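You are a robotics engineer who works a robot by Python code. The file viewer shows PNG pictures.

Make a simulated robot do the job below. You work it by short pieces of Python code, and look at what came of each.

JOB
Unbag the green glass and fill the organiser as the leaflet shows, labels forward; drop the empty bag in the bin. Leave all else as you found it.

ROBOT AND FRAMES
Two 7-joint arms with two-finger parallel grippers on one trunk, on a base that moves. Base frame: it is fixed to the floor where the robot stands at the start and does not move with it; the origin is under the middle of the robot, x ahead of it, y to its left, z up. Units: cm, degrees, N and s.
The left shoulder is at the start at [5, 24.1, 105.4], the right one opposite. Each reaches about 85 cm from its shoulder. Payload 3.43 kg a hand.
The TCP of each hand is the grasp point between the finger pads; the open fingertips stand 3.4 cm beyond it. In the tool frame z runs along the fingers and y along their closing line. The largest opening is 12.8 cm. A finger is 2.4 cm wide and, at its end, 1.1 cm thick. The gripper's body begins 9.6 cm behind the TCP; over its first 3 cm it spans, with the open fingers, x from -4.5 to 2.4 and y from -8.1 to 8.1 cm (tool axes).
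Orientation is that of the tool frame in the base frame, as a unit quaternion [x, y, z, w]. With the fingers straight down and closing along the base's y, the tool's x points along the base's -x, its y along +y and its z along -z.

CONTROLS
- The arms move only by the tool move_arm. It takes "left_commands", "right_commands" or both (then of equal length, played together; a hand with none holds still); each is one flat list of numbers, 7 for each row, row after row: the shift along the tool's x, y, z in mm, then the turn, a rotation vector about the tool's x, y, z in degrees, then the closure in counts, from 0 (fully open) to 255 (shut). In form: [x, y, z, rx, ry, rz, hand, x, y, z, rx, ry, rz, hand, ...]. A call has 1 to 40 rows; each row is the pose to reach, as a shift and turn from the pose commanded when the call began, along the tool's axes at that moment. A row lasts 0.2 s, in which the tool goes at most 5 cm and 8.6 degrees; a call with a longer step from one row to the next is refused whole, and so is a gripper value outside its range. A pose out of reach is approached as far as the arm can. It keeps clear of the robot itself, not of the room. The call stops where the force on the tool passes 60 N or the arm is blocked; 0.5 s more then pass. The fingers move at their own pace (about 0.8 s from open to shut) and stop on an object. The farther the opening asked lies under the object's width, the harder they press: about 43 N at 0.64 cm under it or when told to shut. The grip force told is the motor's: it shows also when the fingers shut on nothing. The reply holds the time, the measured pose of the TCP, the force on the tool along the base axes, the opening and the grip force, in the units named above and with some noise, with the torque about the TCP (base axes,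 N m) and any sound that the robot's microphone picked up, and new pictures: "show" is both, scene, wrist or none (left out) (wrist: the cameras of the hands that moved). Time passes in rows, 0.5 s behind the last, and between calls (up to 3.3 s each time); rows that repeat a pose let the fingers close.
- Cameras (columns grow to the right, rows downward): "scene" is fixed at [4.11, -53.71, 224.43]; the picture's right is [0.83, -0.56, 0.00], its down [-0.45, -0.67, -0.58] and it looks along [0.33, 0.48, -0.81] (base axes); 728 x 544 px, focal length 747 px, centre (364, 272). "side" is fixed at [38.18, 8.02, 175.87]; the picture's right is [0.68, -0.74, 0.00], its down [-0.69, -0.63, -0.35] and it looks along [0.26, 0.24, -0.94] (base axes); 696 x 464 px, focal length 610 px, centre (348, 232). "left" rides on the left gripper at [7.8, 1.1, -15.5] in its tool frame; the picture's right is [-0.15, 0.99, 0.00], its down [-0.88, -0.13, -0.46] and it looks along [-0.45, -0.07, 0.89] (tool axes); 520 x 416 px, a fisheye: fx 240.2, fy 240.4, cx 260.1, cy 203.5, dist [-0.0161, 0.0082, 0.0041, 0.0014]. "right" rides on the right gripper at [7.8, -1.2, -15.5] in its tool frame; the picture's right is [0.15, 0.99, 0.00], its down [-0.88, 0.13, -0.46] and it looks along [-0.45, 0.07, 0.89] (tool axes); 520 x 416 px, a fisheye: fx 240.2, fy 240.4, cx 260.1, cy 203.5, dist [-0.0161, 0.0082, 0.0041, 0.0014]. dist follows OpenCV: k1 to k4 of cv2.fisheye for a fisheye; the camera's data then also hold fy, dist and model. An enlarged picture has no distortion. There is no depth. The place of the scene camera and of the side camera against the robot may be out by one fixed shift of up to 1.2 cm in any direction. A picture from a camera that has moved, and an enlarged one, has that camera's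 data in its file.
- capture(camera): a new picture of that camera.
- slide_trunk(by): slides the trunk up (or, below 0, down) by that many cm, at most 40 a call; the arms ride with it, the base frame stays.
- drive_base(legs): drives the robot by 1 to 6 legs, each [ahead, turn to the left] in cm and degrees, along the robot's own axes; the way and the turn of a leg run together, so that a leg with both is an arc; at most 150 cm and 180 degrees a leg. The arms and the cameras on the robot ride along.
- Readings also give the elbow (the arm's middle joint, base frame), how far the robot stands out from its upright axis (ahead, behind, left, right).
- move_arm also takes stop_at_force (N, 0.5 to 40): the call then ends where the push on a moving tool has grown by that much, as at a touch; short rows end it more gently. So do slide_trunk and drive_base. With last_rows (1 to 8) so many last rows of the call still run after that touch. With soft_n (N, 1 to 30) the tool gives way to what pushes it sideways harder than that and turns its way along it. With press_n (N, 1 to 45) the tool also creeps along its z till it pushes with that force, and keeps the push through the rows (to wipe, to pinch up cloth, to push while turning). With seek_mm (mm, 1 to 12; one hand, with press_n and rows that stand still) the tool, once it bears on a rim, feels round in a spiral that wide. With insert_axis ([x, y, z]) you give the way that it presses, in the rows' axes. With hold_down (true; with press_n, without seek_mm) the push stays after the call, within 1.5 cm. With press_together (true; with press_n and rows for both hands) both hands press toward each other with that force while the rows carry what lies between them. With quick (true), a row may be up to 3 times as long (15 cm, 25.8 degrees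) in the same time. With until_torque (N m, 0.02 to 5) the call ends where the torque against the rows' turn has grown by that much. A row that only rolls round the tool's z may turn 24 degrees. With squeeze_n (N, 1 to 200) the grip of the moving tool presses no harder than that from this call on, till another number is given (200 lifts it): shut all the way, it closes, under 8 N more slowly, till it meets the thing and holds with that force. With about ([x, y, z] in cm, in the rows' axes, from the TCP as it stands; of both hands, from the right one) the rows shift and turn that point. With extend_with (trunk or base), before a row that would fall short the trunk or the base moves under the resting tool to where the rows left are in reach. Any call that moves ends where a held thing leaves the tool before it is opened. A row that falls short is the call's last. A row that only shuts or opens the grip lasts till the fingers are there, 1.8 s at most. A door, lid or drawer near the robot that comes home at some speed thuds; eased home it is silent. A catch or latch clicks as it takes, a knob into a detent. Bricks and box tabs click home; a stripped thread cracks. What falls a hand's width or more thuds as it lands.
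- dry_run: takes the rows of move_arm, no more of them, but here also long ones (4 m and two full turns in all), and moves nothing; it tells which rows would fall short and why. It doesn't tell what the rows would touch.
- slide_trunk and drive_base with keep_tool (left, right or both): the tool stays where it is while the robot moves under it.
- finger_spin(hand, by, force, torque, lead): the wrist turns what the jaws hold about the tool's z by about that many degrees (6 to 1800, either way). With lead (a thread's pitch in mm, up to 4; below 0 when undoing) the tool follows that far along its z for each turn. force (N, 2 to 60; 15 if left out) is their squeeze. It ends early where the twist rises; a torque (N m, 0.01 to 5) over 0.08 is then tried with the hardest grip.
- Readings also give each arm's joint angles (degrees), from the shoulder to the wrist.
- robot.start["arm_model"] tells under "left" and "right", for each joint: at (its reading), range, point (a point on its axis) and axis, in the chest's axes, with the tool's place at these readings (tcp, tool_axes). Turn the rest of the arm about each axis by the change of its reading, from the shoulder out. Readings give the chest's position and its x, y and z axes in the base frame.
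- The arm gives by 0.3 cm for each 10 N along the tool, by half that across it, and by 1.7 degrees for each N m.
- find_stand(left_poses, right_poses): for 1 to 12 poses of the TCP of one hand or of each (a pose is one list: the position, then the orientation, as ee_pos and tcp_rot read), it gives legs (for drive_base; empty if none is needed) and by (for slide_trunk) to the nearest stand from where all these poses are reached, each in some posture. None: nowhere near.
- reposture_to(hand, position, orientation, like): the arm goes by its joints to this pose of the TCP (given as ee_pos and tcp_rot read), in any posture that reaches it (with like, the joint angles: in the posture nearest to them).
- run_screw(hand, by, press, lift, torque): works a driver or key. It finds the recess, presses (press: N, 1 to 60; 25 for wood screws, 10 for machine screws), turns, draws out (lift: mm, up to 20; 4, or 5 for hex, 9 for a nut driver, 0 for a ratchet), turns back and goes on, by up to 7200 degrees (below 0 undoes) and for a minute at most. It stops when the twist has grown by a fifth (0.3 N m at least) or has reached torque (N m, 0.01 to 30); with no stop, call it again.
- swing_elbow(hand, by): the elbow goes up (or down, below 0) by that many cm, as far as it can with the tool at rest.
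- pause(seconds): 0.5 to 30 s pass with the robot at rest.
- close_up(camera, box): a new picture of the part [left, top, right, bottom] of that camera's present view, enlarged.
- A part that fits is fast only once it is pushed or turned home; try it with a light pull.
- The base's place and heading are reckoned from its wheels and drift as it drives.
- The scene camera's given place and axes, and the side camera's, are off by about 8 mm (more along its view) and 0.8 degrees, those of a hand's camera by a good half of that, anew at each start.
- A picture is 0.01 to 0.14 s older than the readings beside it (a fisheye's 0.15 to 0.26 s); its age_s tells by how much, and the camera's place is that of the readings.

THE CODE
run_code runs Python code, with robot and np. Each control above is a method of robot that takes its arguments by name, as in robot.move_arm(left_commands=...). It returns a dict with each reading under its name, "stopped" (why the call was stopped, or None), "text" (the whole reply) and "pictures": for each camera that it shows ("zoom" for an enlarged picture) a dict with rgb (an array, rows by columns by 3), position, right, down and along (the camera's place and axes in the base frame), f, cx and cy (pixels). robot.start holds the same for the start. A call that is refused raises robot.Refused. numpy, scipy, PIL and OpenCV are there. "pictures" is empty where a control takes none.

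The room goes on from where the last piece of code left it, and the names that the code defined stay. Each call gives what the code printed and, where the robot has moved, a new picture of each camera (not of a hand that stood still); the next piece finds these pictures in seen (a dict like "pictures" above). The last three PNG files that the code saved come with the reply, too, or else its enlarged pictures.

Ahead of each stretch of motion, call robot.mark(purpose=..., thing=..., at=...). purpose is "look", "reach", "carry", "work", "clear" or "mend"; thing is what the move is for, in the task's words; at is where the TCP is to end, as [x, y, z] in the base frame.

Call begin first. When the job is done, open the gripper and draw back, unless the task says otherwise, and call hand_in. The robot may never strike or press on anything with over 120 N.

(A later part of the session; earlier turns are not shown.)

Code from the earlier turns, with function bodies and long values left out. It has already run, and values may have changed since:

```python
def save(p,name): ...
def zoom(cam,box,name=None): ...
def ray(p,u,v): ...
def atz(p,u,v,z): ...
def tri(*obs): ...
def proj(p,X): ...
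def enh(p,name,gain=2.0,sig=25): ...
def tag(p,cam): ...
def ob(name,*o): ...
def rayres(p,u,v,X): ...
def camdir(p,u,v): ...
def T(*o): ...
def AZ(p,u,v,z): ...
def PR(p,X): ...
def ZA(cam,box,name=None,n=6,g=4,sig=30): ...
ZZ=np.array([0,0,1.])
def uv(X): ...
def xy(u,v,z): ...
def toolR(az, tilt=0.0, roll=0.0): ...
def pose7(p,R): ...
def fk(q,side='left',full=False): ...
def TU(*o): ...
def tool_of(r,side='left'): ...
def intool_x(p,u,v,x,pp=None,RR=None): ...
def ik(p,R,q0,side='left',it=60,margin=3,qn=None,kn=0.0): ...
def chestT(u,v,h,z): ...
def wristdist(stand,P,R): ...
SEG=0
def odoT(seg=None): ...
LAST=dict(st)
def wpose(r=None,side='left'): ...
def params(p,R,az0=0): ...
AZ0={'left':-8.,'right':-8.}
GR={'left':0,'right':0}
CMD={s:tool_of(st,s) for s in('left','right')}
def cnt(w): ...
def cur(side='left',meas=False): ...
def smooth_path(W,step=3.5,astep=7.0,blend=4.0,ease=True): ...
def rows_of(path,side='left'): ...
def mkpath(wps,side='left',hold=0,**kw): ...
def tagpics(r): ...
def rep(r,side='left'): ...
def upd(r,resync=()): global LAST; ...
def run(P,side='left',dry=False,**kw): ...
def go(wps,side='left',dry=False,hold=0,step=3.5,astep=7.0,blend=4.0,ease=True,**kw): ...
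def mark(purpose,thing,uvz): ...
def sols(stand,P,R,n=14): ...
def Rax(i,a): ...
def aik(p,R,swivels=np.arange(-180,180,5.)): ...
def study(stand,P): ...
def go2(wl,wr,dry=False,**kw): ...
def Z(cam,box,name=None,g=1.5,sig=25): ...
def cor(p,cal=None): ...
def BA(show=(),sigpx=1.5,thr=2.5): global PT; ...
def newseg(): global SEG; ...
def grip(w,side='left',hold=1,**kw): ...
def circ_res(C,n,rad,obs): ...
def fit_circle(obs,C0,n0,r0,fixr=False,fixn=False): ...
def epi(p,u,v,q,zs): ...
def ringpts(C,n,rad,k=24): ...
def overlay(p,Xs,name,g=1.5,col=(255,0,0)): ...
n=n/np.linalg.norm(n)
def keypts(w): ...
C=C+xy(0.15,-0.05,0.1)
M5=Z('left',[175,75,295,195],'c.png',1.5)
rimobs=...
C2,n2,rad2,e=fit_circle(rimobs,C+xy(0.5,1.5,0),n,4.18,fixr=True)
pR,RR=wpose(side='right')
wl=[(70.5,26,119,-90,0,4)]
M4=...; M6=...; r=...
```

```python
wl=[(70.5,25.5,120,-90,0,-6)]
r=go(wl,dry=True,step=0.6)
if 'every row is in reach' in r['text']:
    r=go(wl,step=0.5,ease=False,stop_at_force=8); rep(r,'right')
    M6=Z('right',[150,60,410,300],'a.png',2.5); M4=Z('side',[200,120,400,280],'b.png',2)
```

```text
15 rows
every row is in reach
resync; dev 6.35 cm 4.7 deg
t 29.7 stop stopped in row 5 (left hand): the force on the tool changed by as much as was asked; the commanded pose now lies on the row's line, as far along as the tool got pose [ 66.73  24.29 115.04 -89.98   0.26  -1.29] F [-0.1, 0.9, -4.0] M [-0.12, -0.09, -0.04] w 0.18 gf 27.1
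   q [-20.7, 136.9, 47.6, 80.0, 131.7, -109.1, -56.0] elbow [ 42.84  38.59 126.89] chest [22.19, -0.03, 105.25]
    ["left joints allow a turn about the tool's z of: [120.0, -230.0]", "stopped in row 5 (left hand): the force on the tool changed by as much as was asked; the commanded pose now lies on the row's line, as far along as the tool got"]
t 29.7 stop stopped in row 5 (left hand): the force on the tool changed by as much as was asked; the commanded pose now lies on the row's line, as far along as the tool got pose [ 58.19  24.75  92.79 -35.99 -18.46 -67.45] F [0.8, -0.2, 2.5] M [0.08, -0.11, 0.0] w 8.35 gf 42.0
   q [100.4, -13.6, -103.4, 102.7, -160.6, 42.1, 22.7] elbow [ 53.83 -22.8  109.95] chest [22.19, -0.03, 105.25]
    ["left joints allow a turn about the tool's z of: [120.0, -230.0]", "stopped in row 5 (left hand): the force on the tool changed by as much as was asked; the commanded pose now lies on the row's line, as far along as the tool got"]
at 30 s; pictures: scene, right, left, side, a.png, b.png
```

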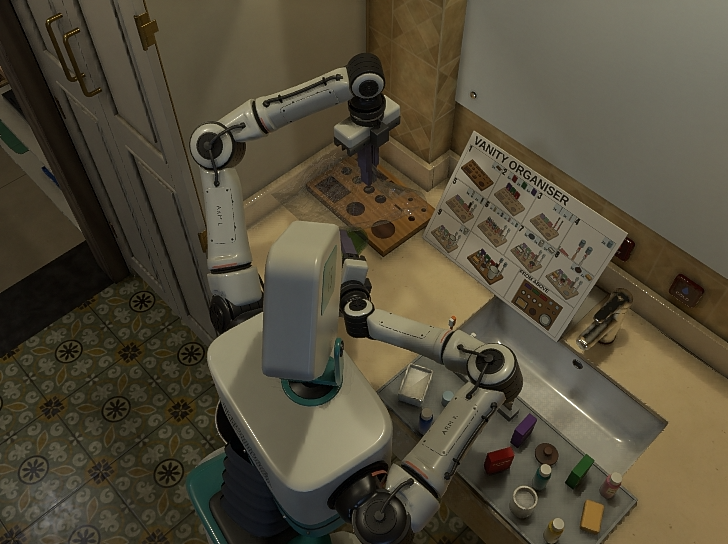

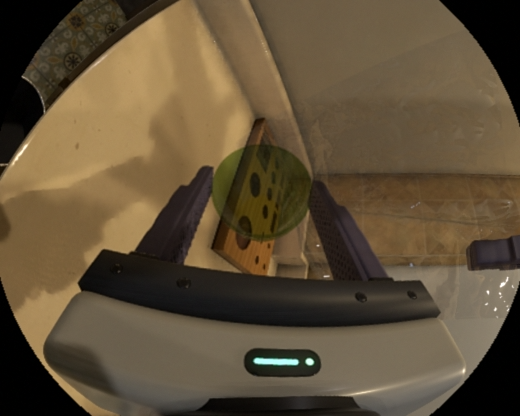

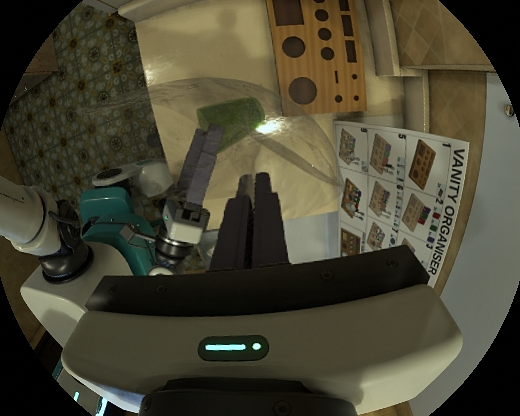

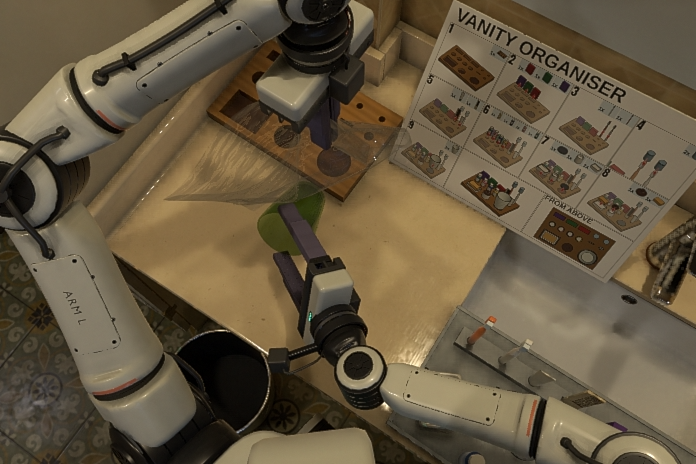

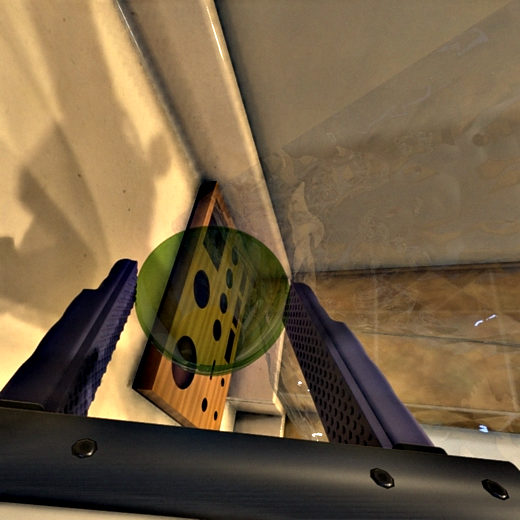

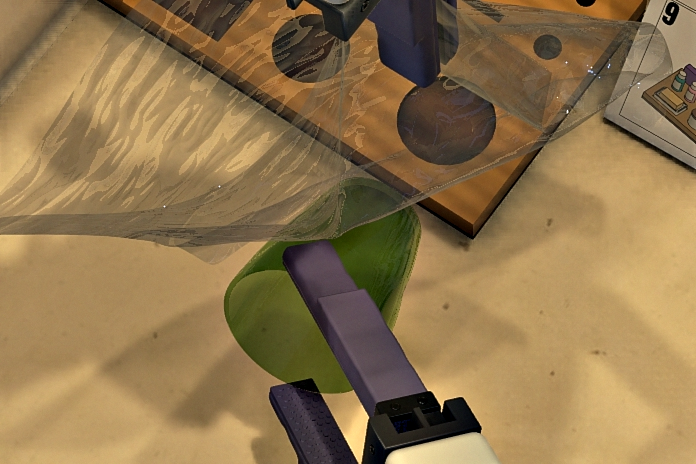

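```python
a=ZA('right',[235,140,345,250],'a.png',n=6,g=4,sig=15); b=ZA('left',[195,85,275,165],'b.png',n=6,g=4,sig=15); c=ZA('side',[255,160,345,230],'c.png',n=6,g=4,sig=15)
```

```text
at 31 s; pictures: a.png, b.png, c.png
```

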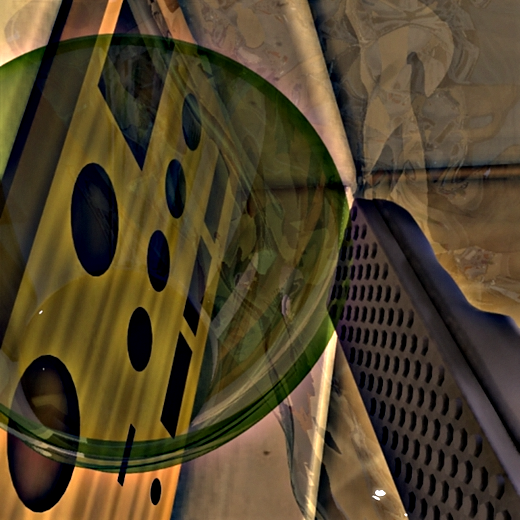

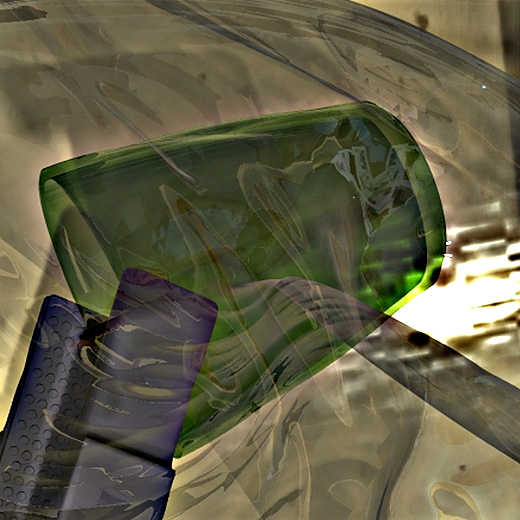

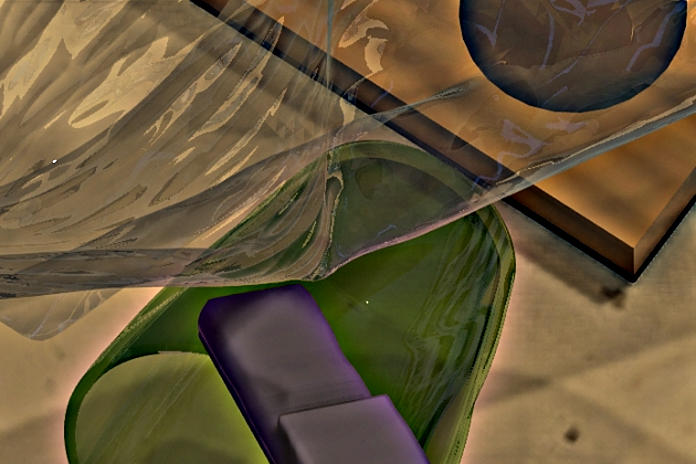

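```python
r=go(wl,step=0.4,ease=False,stop_at_force=14,squeeze_n=42); rep(r,'right')
M6=Z('right',[150,60,410,300],'a.png',2.5); M4=Z('side',[200,120,400,280],'b.png',2)
```

```text
resync; dev 3.98 cm 2.3 deg
t 33.2 stop stopped in row 9 (left hand): the force on the tool changed by as much as was asked; the commanded pose now lies on the row's line, as far along as the tool got pose [ 68.41  24.84 116.67 -89.9    0.52  -3.79] F [-0.4, -0.2, -4.6] M [-0.07, -0.03, 0.0] w 0.18 gf 26.9
   q [-21.6, 138.6, 48.1, 74.5, 130.3, -109.4, -59.3] elbow [ 43.32  37.53 127.38] chest [22.19, -0.03, 105.25]
    ["left joints allow a turn about the tool's z of: [110.0, -240.0]", "stopped in row 9 (left hand): the force on the tool changed by as much as was asked; the commanded pose now lies on the row's line, as far along as the tool got"]
t 33.2 stop stopped in row 9 (left hand): the force on the tool changed by as much as was asked; the commanded pose now lies on the row's line, as far along as the tool got pose [ 58.57  24.64  93.74 -35.79 -17.45 -69.81] F [0.4, 0.4, 2.4] M [0.06, -0.1, 0.01] w 8.34 gf 41.9
   q [99.7, -13.3, -102.9, 103.0, -163.4, 43.5, 22.8] elbow [ 53.71 -23.05 110.  ] chest [22.19, -0.03, 105.25]
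    ["left joints allow a turn about the tool's z of: [110.0, -240.0]", "stopped in row 9 (left hand): the force on the tool changed by as much as was asked; the commanded pose now lies on the row's line, as far along as the tool got"]
at 34 s; pictures: scene, right, left, side, a.png, b.png
```

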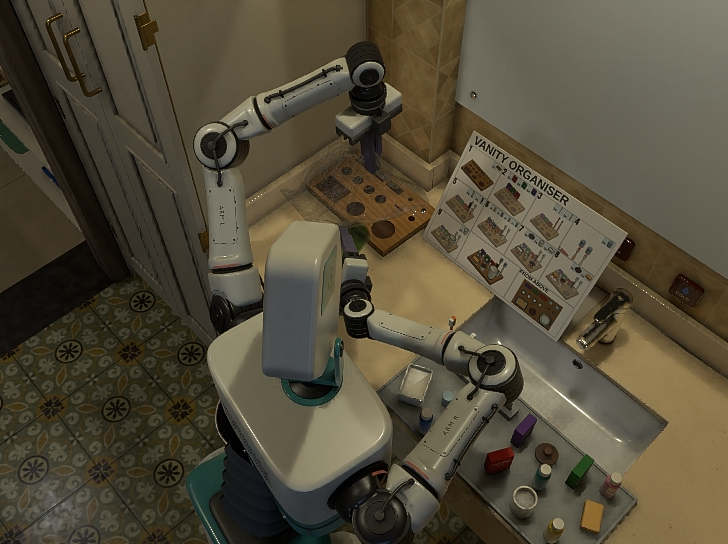

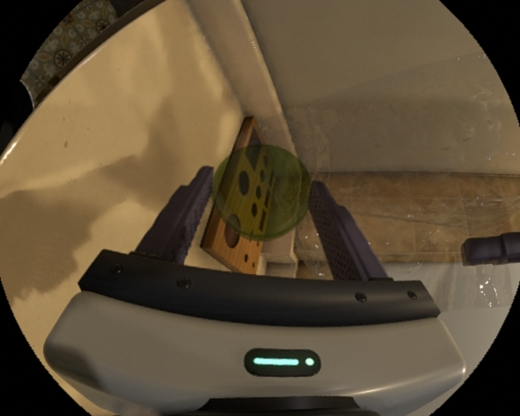

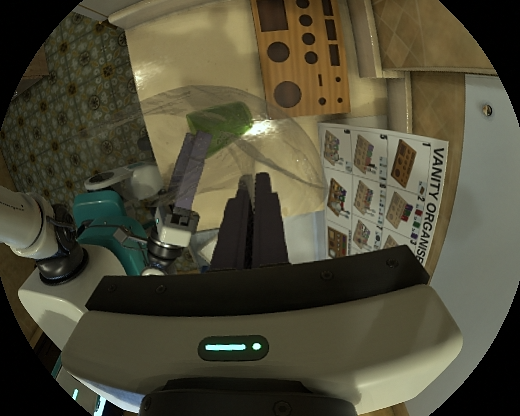

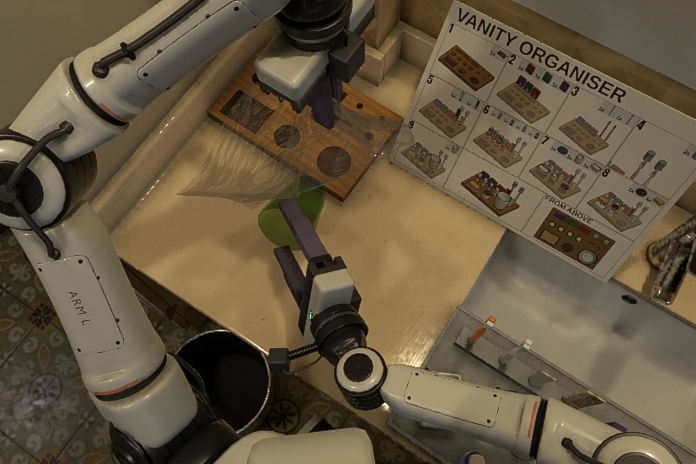

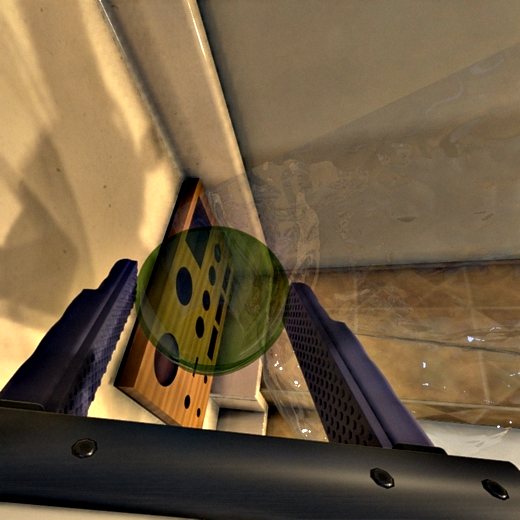

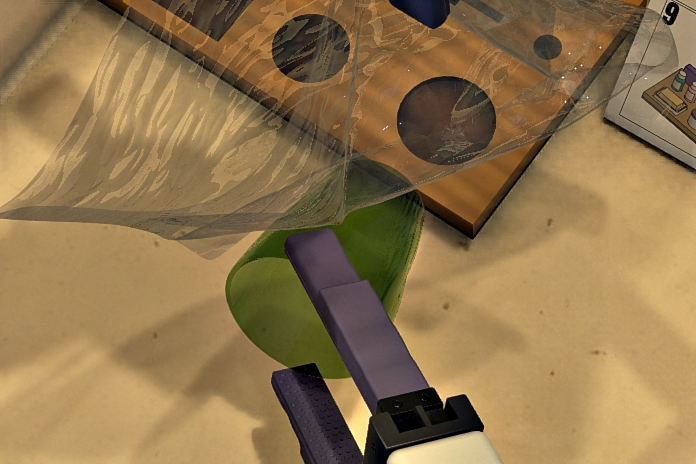

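```python
CMD['right']=tool_of(LAST,'right')
Va=ZA('right',[225,130,345,250],'a.png',n=6,g=4,sig=15); Vb=ZA('left',[180,85,260,165],'b.png',n=6,g=4,sig=15); Vc=ZA('side',[255,160,345,230],'c.png',n=6,g=4,sig=15)
for p in (Va,Vb): p['seg']=SEG
GC=np.array([0.27,-0.09,2.39]); GN=np.array([0.72,-0.08,-0.69]); GN/=np.linalg.norm(GN)
pR,RR=wpose(side='right'); Cg=pR+RR@GC; ng=RR@GN; print(uv(Cg),uv(ng),uv(RR[:,1]))
```

```text
[59.43 26.75 92.96] [-0.91 -0.17  0.37] [0.43 0.12 0.9 ]
at 38 s; pictures: a.png, b.png, c.png
```

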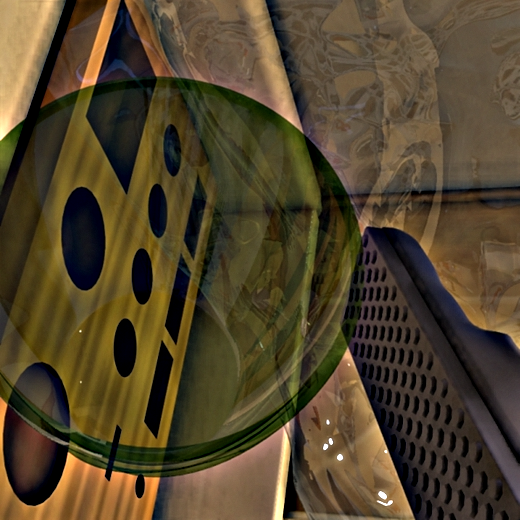

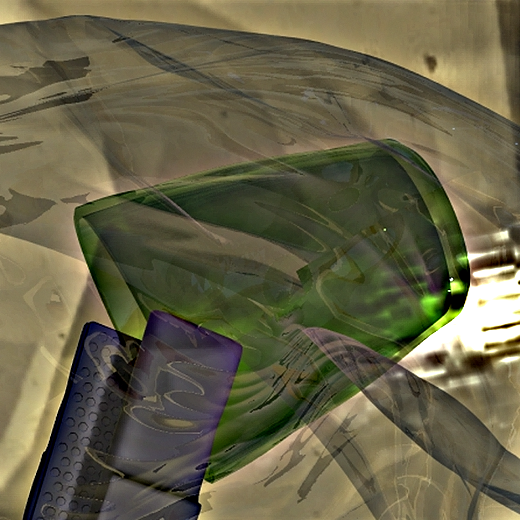

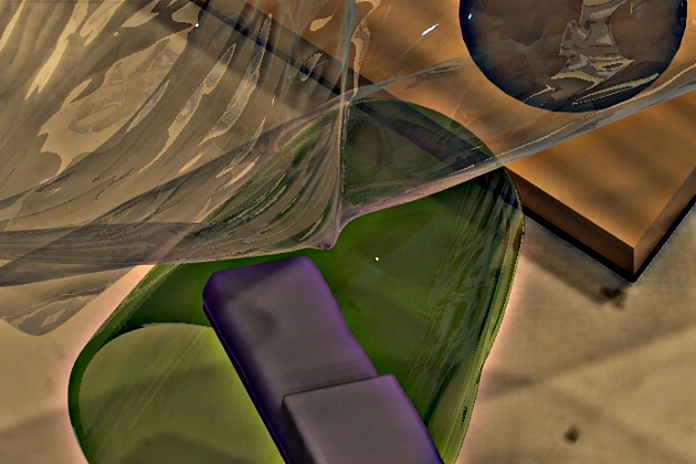

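```python
Xs,e=T((Vc,330,247),(Vb,292,322)); print(uv(Xs),e, 'proj in Va',PR(Va,Xs))
d=Xs-Cg; h=d@ng; rv=d-h*ng; print('depth below rim',-h,'radius',np.linalg.norm(rv),'dir',uv(rv/np.linalg.norm(rv)),'in tool',(RR.T@(Xs-pR)).round(2))
pLl,RLl=wpose(); tip=pLl+3.0*RLl[:,2]; print('tether',uv(tip-Xs),np.linalg.norm(tip-Xs))
for z in (93,94,95,96,97):
    X=atz(cor(Vc),330,247,z); d=X-Cg; h=d@ng; print(z,uv(X),PR(Vb,X).round(),PR(Va,X).round(),round(-h,1),round(np.linalg.norm(d-h*ng),1))
```

```text
[64.11 27.63 94.97] [0.13, 0.13] proj in Va [310.83629211 351.67244707]
depth below rim 3.6755340003049 radius 3.639270346497935 dir [0.37 0.07 0.93] in tool [-2.26  3.83  4.63]
tether [ 4.49 -2.82 18.71] 19.447092403826694
93 [64.64 28.34 93.  ] [307. 280.] [239. 337.] 5.0 2.1
94 [64.32 28.02 94.  ] [295. 298.] [274. 341.] 4.3 2.9
95 [64.01 27.71 95.  ] [284. 317.] [312. 346.] 3.6 3.6
96 [63.69 27.39 96.  ] [271. 337.] [352. 352.] 2.9 4.4
97 [63.37 27.08 97.  ] [258. 358.] [395. 358.] 2.1 5.2
at 38 s; pictures: none, as the robot has not moved
```

```python
cand={f'{u},{v},{t}':(u,v,88,az,t) for (u,v,az) in [(64,32,30),(62,28,30),(66,28,30),(68,20,0),(72,16,0),(76,14,0)] for t in (0,-15)}
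for k,v in study((22,-3,-47,119),cand).items(): print(k,v)
def glass_tool(u,v,zrim,az):
    # right-hand pose that holds the glass upright, fingers pointing along az
    b=np.array([0,0,1.])-GN[2]*GN; b/=np.linalg.norm(b)
    B=np.array([b,np.cross(GN,b),GN]).T; f=xy(np.cos(np.radians(az)),np.sin(np.radians(az)),0)
    R=np.array([f,np.cross(ZZ,f),ZZ]).T@B.T
    return params(xy(u,v,zrim)-R@GC,R,-60)
print(cur('right').round(1),glass_tool(61,27,92,96).round(1),glass_tool(64,29,88,85).round(1))
for az in (96,85,70):
    print(az); go([list(glass_tool(61,27,95,az)),list(glass_tool(64,29,88,az))],'right',dry=True)
```

```text
64,32,0 (np.float64(31.4), (60, 150, 5))
64,32,-15 (np.float64(37.3), (70, 150, 12))
62,28,0 (np.float64(27.3), (60, 150, 5))
62,28,-15 (np.float64(33.3), (70, 150, 11))
66,28,0 (np.float64(30.2), (60, 150, 12))
66,28,-15 (np.float64(36.3), (70, 150, 17))
68,20,0 (np.float64(28.0), (60, 150, 19))
68,20,-15 (np.float64(33.7), (70, 150, 17))
72,16,0 (np.float64(30.5), (60, 150, 19))
72,16,-15 (np.float64(36.5), (70, 150, 17))
76,14,0 (np.float64(34.0), (55, 150, 20))
76,14,-15 (np.float64(40.1), (70, 150, 17))
[ 58.6  24.6  93.7 -35.8 -17.5 -69.8] [ 61.3  25.1  93.4 -93.2 -46.    6.6] [  63.9   27.1   89.4 -104.2  -46.     6.6]
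96
19 rows
right hand would fall short: row 8, 9, 10, 11, 12, 13, 14, 15, 16, 17, 18, 19 (row 8: the arm would meet the robot's body; short by 0.4 cm and 7.0 degrees; no clear posture reaches the last pose from here; it does with the tool turned by [15.0, 3.0, -1.0] degrees about the base axes; with extend_with the robot looks for a place from which the rows are in reach)
85
20 rows
right hand would fall short: row 6, 7, 8, 9, 10, 11, 12, 13, 14, 15, 18, 19, 20 (row 6: the arm would meet the robot's body; short by 0.2 cm and 5.0 degrees; no clear posture reaches the last pose from here; it does with the tool turned by [15.0, 0.0, -1.0] degrees about the base axes; with extend_with the robot looks for a place from which the rows are in reach)
70
21 rows
right hand would fall short: row 5, 6, 7, 8, 9, 10, 11, 12, 13, 14, 15, 16, 17, 18, 19, 20, 21 (row 5: the arm would meet the robot's body; short by 0.2 cm and 4.0 degrees; no clear posture reaches the last pose from here; it does with the tool turned by [13.0, 4.0, 7.0] degrees about the base axes; with extend_with the robot looks for a place from which the rows are in reach)
at 38 s; pictures: scene, side
```

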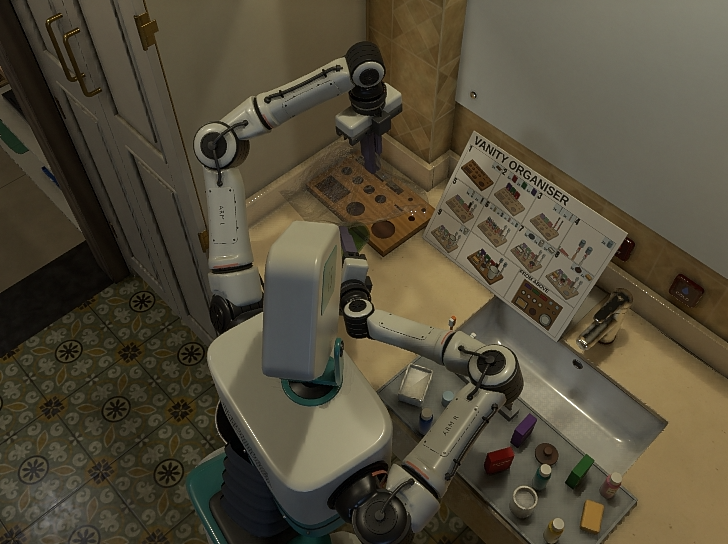

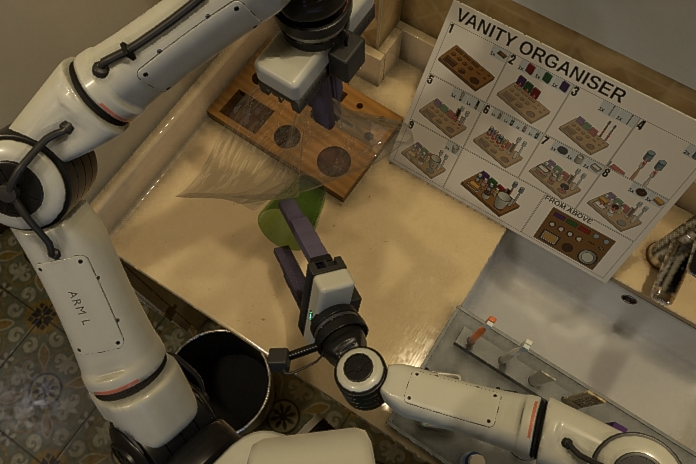

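```python
def tipwp(tip,az,tilt,roll):
    R=toolR(az,tilt,roll); return list(uv(tip-3.0*R[:,2]))+[az,tilt,roll]
def nrm(a): a=np.array(a,float); return a/np.linalg.norm(a)
d1=nrm(xy(-0.1,0.12,0.98)); d2=nrm(xy(-0.45,0.24,0.86)); d3=nrm(xy(-0.74,0.26,0.63))
arc=[tipwp(Xs+19.0*d1,-90,0,-11),tipwp(Xs+18.8*d2,-90,0,-20),tipwp(Xs+18.5*d3,-90,0,-28)]
pull=[tipwp(Xs+26.5*d3,-90,0,-30)]
print(np.round(arc+pull,1))
r=go(arc+pull,dry=True,step=2)
```

```text
[[ 61.6  29.9 116.7 -90.    0.  -11. ]
 [ 54.6  32.1 114.  -90.    0.  -20. ]
 [ 49.1  32.4 109.2 -90.    0.  -28. ]
 [ 43.1  34.5 114.2 -90.    0.  -30. ]]
18 rows
every row is in reach
at 38 s; pictures: scene, side
```

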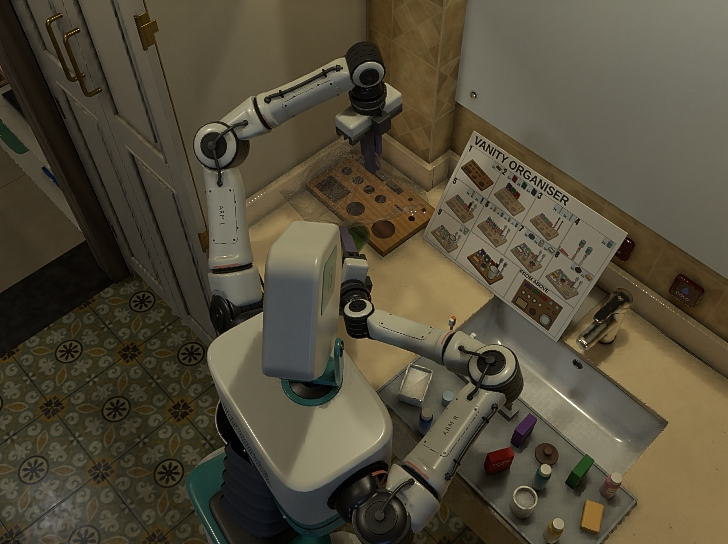

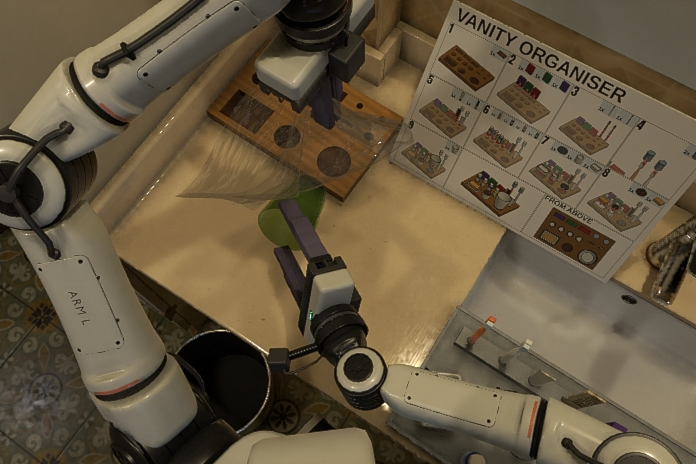

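```python
mark('work','bag',pull[0])
r=go(arc,step=2.0)
if not r['stopped']:
    r=go(pull,step=0.5,ease=False,stop_at_force=12); rep(r,'right')
M6=Z('right',[130,40,430,300],'a.png',2.5); M4=Z('side',[140,140,380,320],'b.png',2)
```

```text
t 41.4 stop None pose [ 4.9270e+01  3.2240e+01  1.0915e+02 -9.0290e+01 -5.0000e-02 -2.8400e+01] F [6.3, -0.7, -3.1] M [-0.1, -0.2, -0.06] w 0.18 gf 26.9
   q [69.2, 123.5, -10.6, 131.0, 128.5, -99.1, -55.4] elbow [ 19.21  47.81 113.05] chest [22.14, -0.06, 105.19]
    ["left joints allow a turn about the tool's z of: [120.0, -240.0]"]
resync; dev 4.17 cm 1.0 deg
t 44.1 stop stopped in row 11 (left hand): the force on the tool changed by as much as was asked; the commanded pose now lies on the row's line, as far along as the tool got pose [ 4.6160e+01  3.3340e+01  1.1154e+02 -9.0150e+01  1.1000e-01 -2.8980e+01] F [2.3, -0.2, -2.9] M [-0.05, -0.07, -0.05] w 0.18 gf 27.1
   q [71.6, 129.7, -9.1, 127.1, 133.9, -101.9, -60.9] elbow [ 16.04  46.28 112.89] chest [22.12, -0.05, 105.15]
    ["left joints allow a turn about the tool's z of: [120.0, -240.0]", "stopped in row 11 (left hand): the force on the tool changed by as much as was asked; the commanded pose now lies on the row's line, as far along as the tool got"]
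t 44.1 stop stopped in row 11 (left hand): the force on the tool changed by as much as was asked; the commanded pose now lies on the row's line, as far along as the tool got pose [ 57.55  24.98  93.92 -33.36 -17.08 -70.55] F [-2.5, 0.2, 0.1] M [0.01, -0.05, 0.15] w 8.25 gf 37.2
   q [99.9, -13.1, -102.5, 103.6, -164.0, 42.0, 22.2] elbow [ 54.1  -23.21 109.77] chest [22.12, -0.05, 105.15]
    ["left joints allow a turn about the tool's z of: [120.0, -240.0]", "stopped in row 11 (left hand): the force on the tool changed by as much as was asked; the commanded pose now lies on the row's line, as far along as the tool got"]
at 45 s; pictures: scene, right, left, side, a.png, b.png
```

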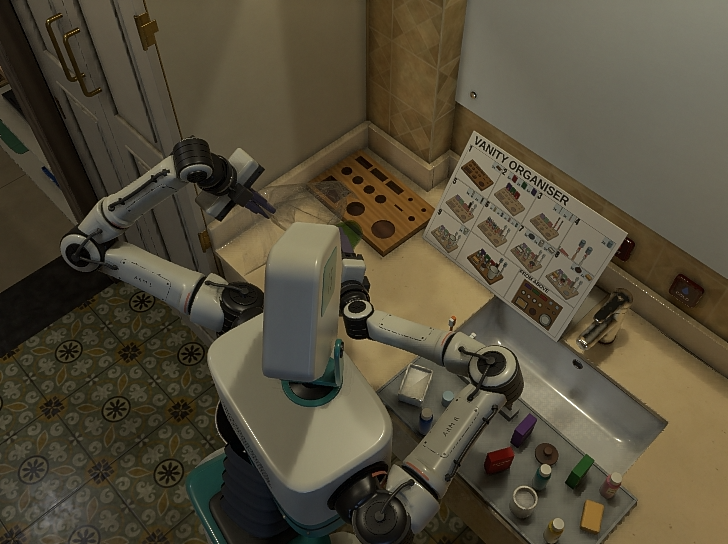

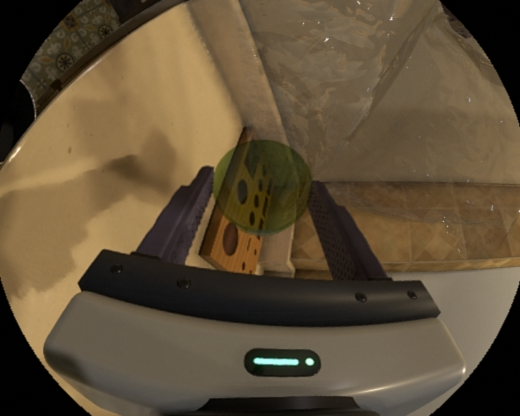

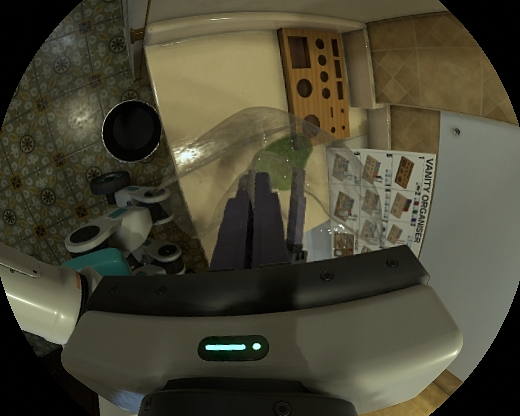

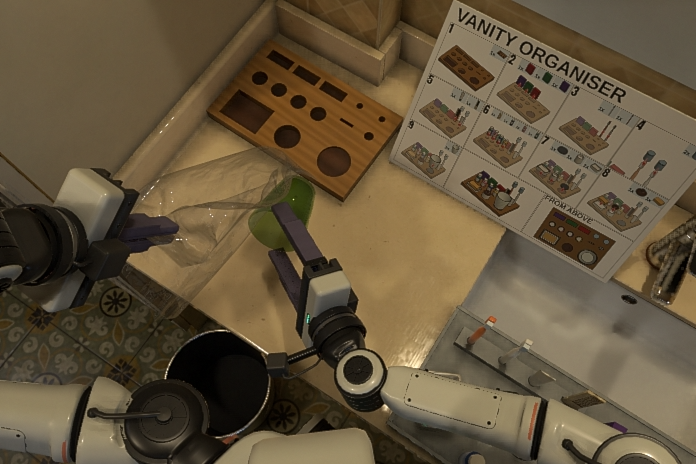

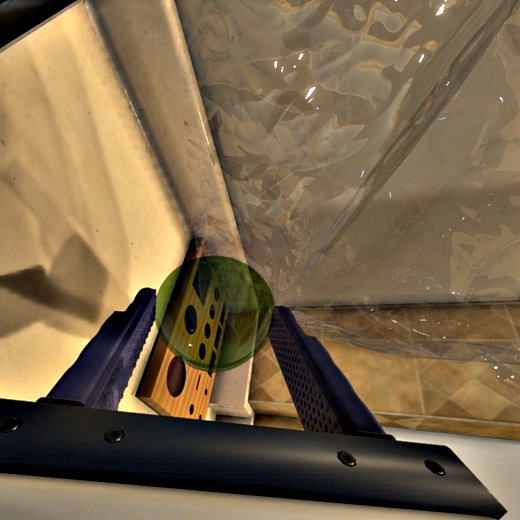

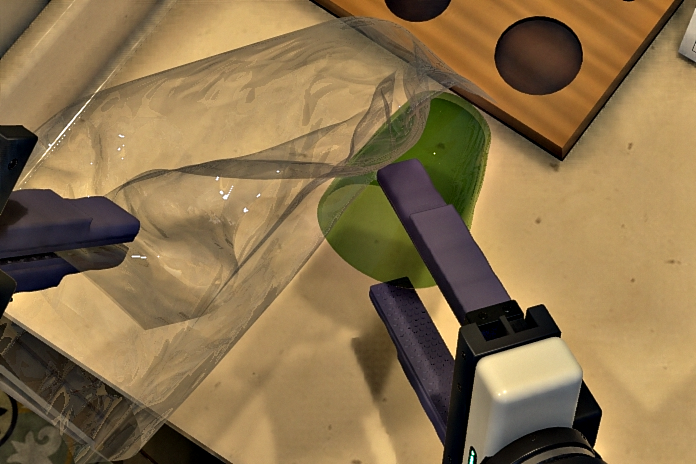

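```python
CMD['right']=tool_of(LAST,'right')
Va=ZA('right',[200,115,340,255],'a.png',n=5,g=3,sig=15); Vb=ZA('left',[235,120,325,210],'b.png',n=5,g=3,sig=15); Vc=ZA('side',[235,165,335,265],'c.png',n=5,g=3,sig=15)
for p in (Va,Vb): p['seg']=SEG
```

```text
at 47 s; pictures: a.png, b.png, c.png
```

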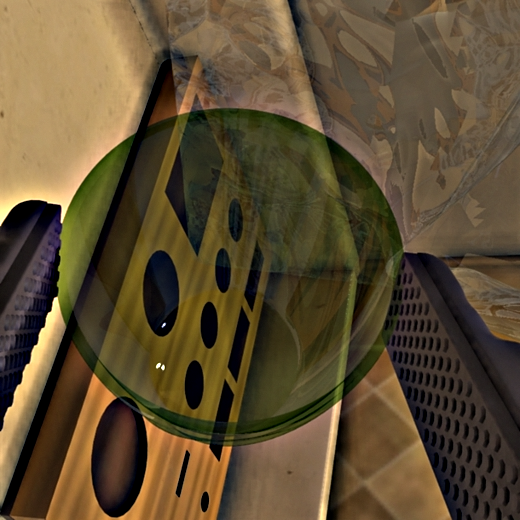

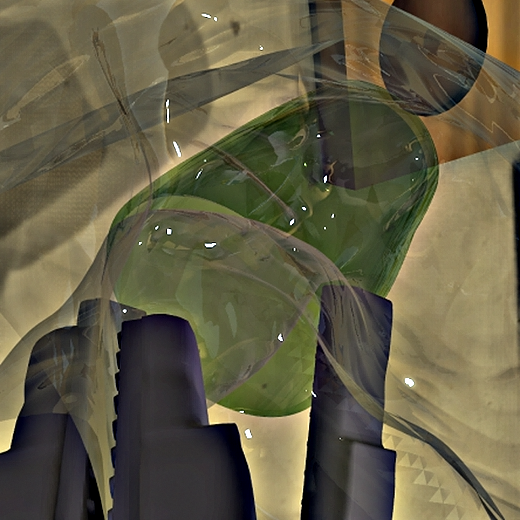

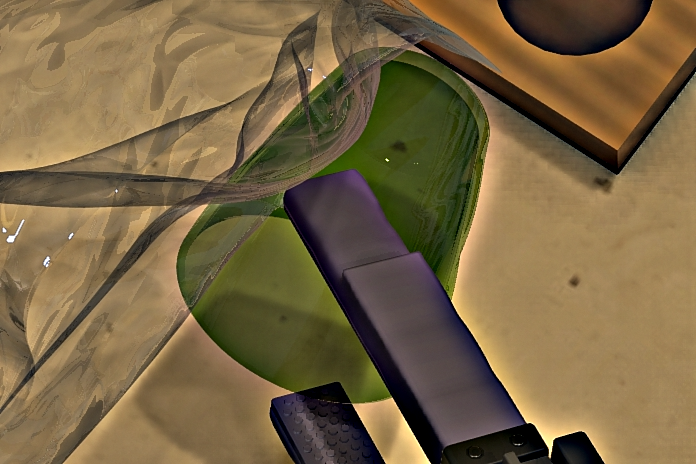

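```python
rimobs=[(Va,[(58,270),(75,195),(135,133),(230,108),(320,133),(380,190),(403,255),(70,330),(105,385)]),(Vc,[(177,265),(192,225),(245,213),(192,315),(240,365),(300,393),(360,403)]),(Vb,[(110,235),(130,200),(215,403),(265,416),(305,408)])]
pR,RR=wpose(side='right')
C3,n3,_,e=fit_circle(rimobs,pR+RR@GC,RR@GN,4.18,fixr=True); print(uv(C3),uv(n3),e)
print('in tool',(RR.T@(C3-pR)).round(2),(RR.T@n3).round(2))
overlay(Va,ringpts(C3,n3,4.18),'a.png');overlay(Vc,ringpts(C3,n3,4.18),'b.png')
r=robot.pause(seconds=0.5); upd(r); rep(r); rep(r,'right')
c=ZA('scene',[255,165,385,275],'c.png',n=3,g=3,sig=15)
```

```text
[58.48 27.89 93.06] [-0.91 -0.23  0.36] 7.051359482848594
in tool [ 0.54 -0.02  3.13] [ 0.71 -0.08 -0.7 ]
t 47.4 stop None pose [ 4.6160e+01  3.3360e+01  1.1156e+02 -9.0150e+01  1.1000e-01 -2.8980e+01] F [3.1, 0.0, -2.8] M [-0.08, -0.08, -0.04] w 0.18 gf 26.6
   q [71.6, 129.7, -9.1, 127.0, 133.9, -102.0, -61.0] elbow [ 16.04  46.28 112.89] chest [22.13, -0.06, 105.15]
t 47.4 stop None pose [ 57.55  24.99  93.91 -33.36 -17.08 -70.55] F [-2.9, 0.5, 0.1] M [0.0, -0.03, 0.15] w 8.25 gf 37.2
   q [99.9, -13.1, -102.4, 103.6, -164.0, 42.0, 22.1] elbow [ 54.1  -23.21 109.77] chest [22.13, -0.06, 105.15]
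at 48 s; pictures: scene, side, a.png, b.png, c.png
```

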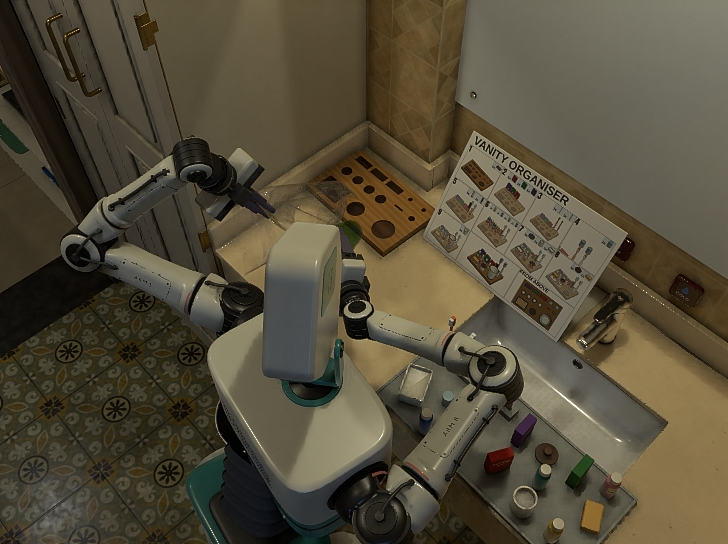

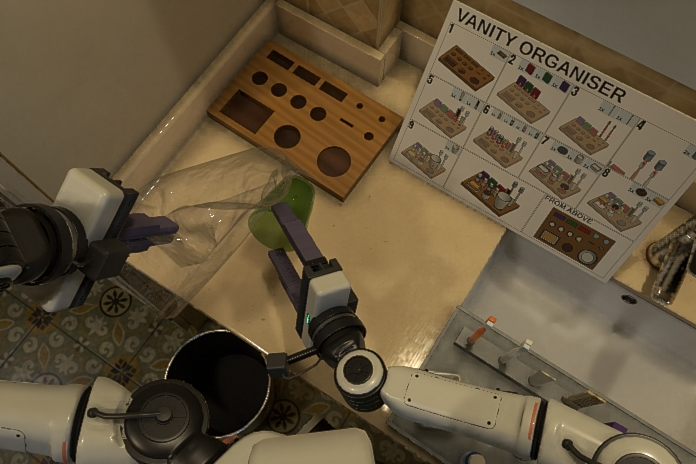

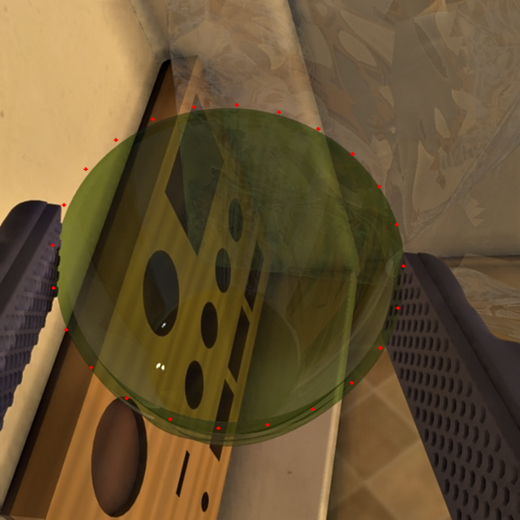

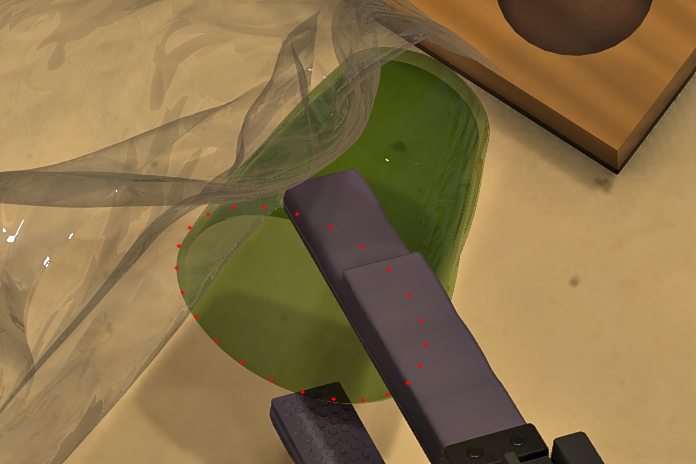

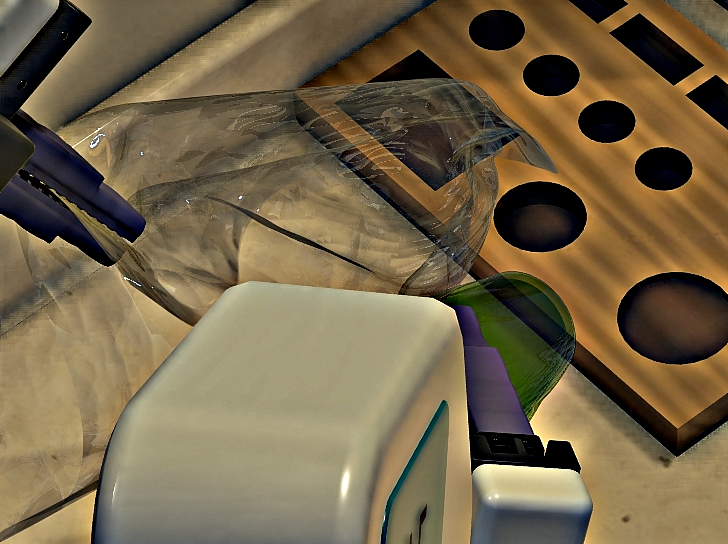

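```python
GC=np.array([0.54,-0.02,3.13]); GN=nrm([0.71,-0.08,-0.70])
SN=np.array([0.9,4.2,3.7])   # caught point in the right tool frame
def both_path(wr,dfun,nrows=None,rad=17.3,roll=-29):
    PRr=mkpath(wr,'right',step=1.5,astep=4.5); c=cur('left'); PL=[]
    tip0=xy(*c[:3])+3*toolR(*c[3:6])[:,2]; cr=cur('right'); s0=xy(*cr[:3])+toolR(*cr[3:6])@SN; d0=tip0-s0; L0=np.linalg.norm(d0)
    for i,w in enumerate(PRr):
        f=(i+1)/len(PRr); s=xy(*w[:3])+toolR(*w[3:6])@SN
        d=nrm((1-f)*d0/L0+f*dfun); L=L0+(rad-L0)*min(1,4*f)
        PL.append(tipwp(s+L*d,c[3],0,c[5]+(roll-c[5])*f)+[255])
    return np.array(PL),PRr
def run2(PL,PRr,dry=False,**kw):
    rl,el=rows_of(PL,'left'); rr,er=rows_of(PRr,'right')
    if dry: print(len(PL),robot.dry_run(left_commands=rl,right_commands=rr)['text']); return
    r=robot.move_arm(left_commands=rl,right_commands=rr,**kw); upd(r)
    for s,P,e in(('left',PL,el),('right',PRr,er)):
        AZ0[s]=P[-1][3];GR[s]=P[-1][6];CMD[s]=e if not r['stopped'] else tool_of(r,s); rep(r,s)
    return r
print(GR)
for tgt in [(66,18,89.3,90),(66,18,89.3,75),(68,16,89.3,85),(70,16,89.3,70)]:
    PL,PRr=both_path([list(glass_tool(*tgt))],nrm(xy(-0.55,0.35,0.76)))
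    print(tgt,PL[-1].round(1),PRr[-1].round(1)); run2(PL,PRr,dry=True)
```

```text
{'left': np.float64(255.0), 'right': np.float64(255.0)}
(66, 18, 89.3, 90) [ 59.3  24.4 104.6 -90.2   0.  -29.  255. ] [ 66.   15.4  91.1 -99.1 -45.2   6.5 255. ]
26 every row is in reach
(66, 18, 89.3, 75) [ 59.2  23.3 104.6 -90.2   0.  -29.  255. ] [  65.3   15.5   91.1 -114.1  -45.2    6.5  255. ]
28 every row is in reach
(68, 16, 89.3, 85) [ 61.3  22.  104.6 -90.2   0.  -29.  255. ] [  67.7   13.4   91.1 -104.1  -45.2    6.5  255. ]
27 every row is in reach
(70, 16, 89.3, 70) [ 63.1  20.9 104.6 -90.2   0.  -29.  255. ] [  69.1   13.6   91.1 -119.1  -45.2    6.5  255. ]
29 every row is in reach
at 50 s; pictures: scene, side
```

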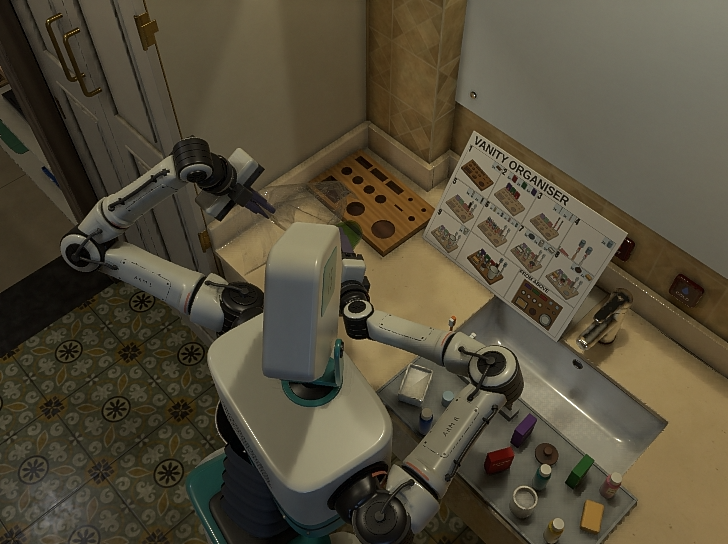

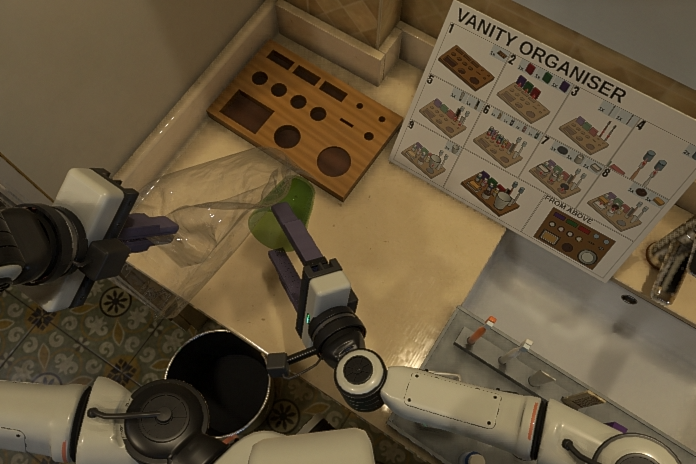

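```python
tgt=(66,19,89.3,80)
PL,PRr=both_path([list(glass_tool(*tgt))],nrm(xy(-0.55,0.4,0.74)))
mark('mend','green glass',PRr[-1])
r=run2(PL,PRr,stop_at_force=7)
Va=ZA('right',[190,105,350,265],'a.png',n=3,g=2.5,sig=15); Va['seg']=SEG; Vc=ZA('side',[230,150,420,330],'c.png',n=3,g=2.5,sig=15)
```

```text
t 57.7 stop None pose [ 5.9280e+01  2.5540e+01  1.0427e+02 -9.0270e+01 -9.0000e-02 -2.8990e+01] F [0.6, 0.4, -1.7] M [-0.08, -0.01, -0.06] w 0.18 gf 27.3
   q [30.7, 124.8, 5.7, 134.3, 118.0, -74.2, -42.0] elbow [ 26.46  46.16 121.73] chest [22.24, -0.09, 104.91]
    ["left joints allow a turn about the tool's z of: [140.0, -220.0]", "right joints allow a turn about the tool's z of: [220.0, -170.0]"]
t 57.7 stop None pose [  65.61   16.34   91.13 -109.63  -44.93    6.22] F [-1.1, 0.4, -1.1] M [-0.04, -0.02, 0.05] w 8.25 gf 37.9
   q [94.6, -1.9, -90.1, 83.9, -83.8, 45.0, 4.1] elbow [ 54.6  -29.25 107.27] chest [22.24, -0.09, 104.91]
    ["left joints allow a turn about the tool's z of: [140.0, -220.0]", "right joints allow a turn about the tool's z of: [220.0, -170.0]"]
at 58 s; pictures: scene, right, left, side, a.png, c.png
```

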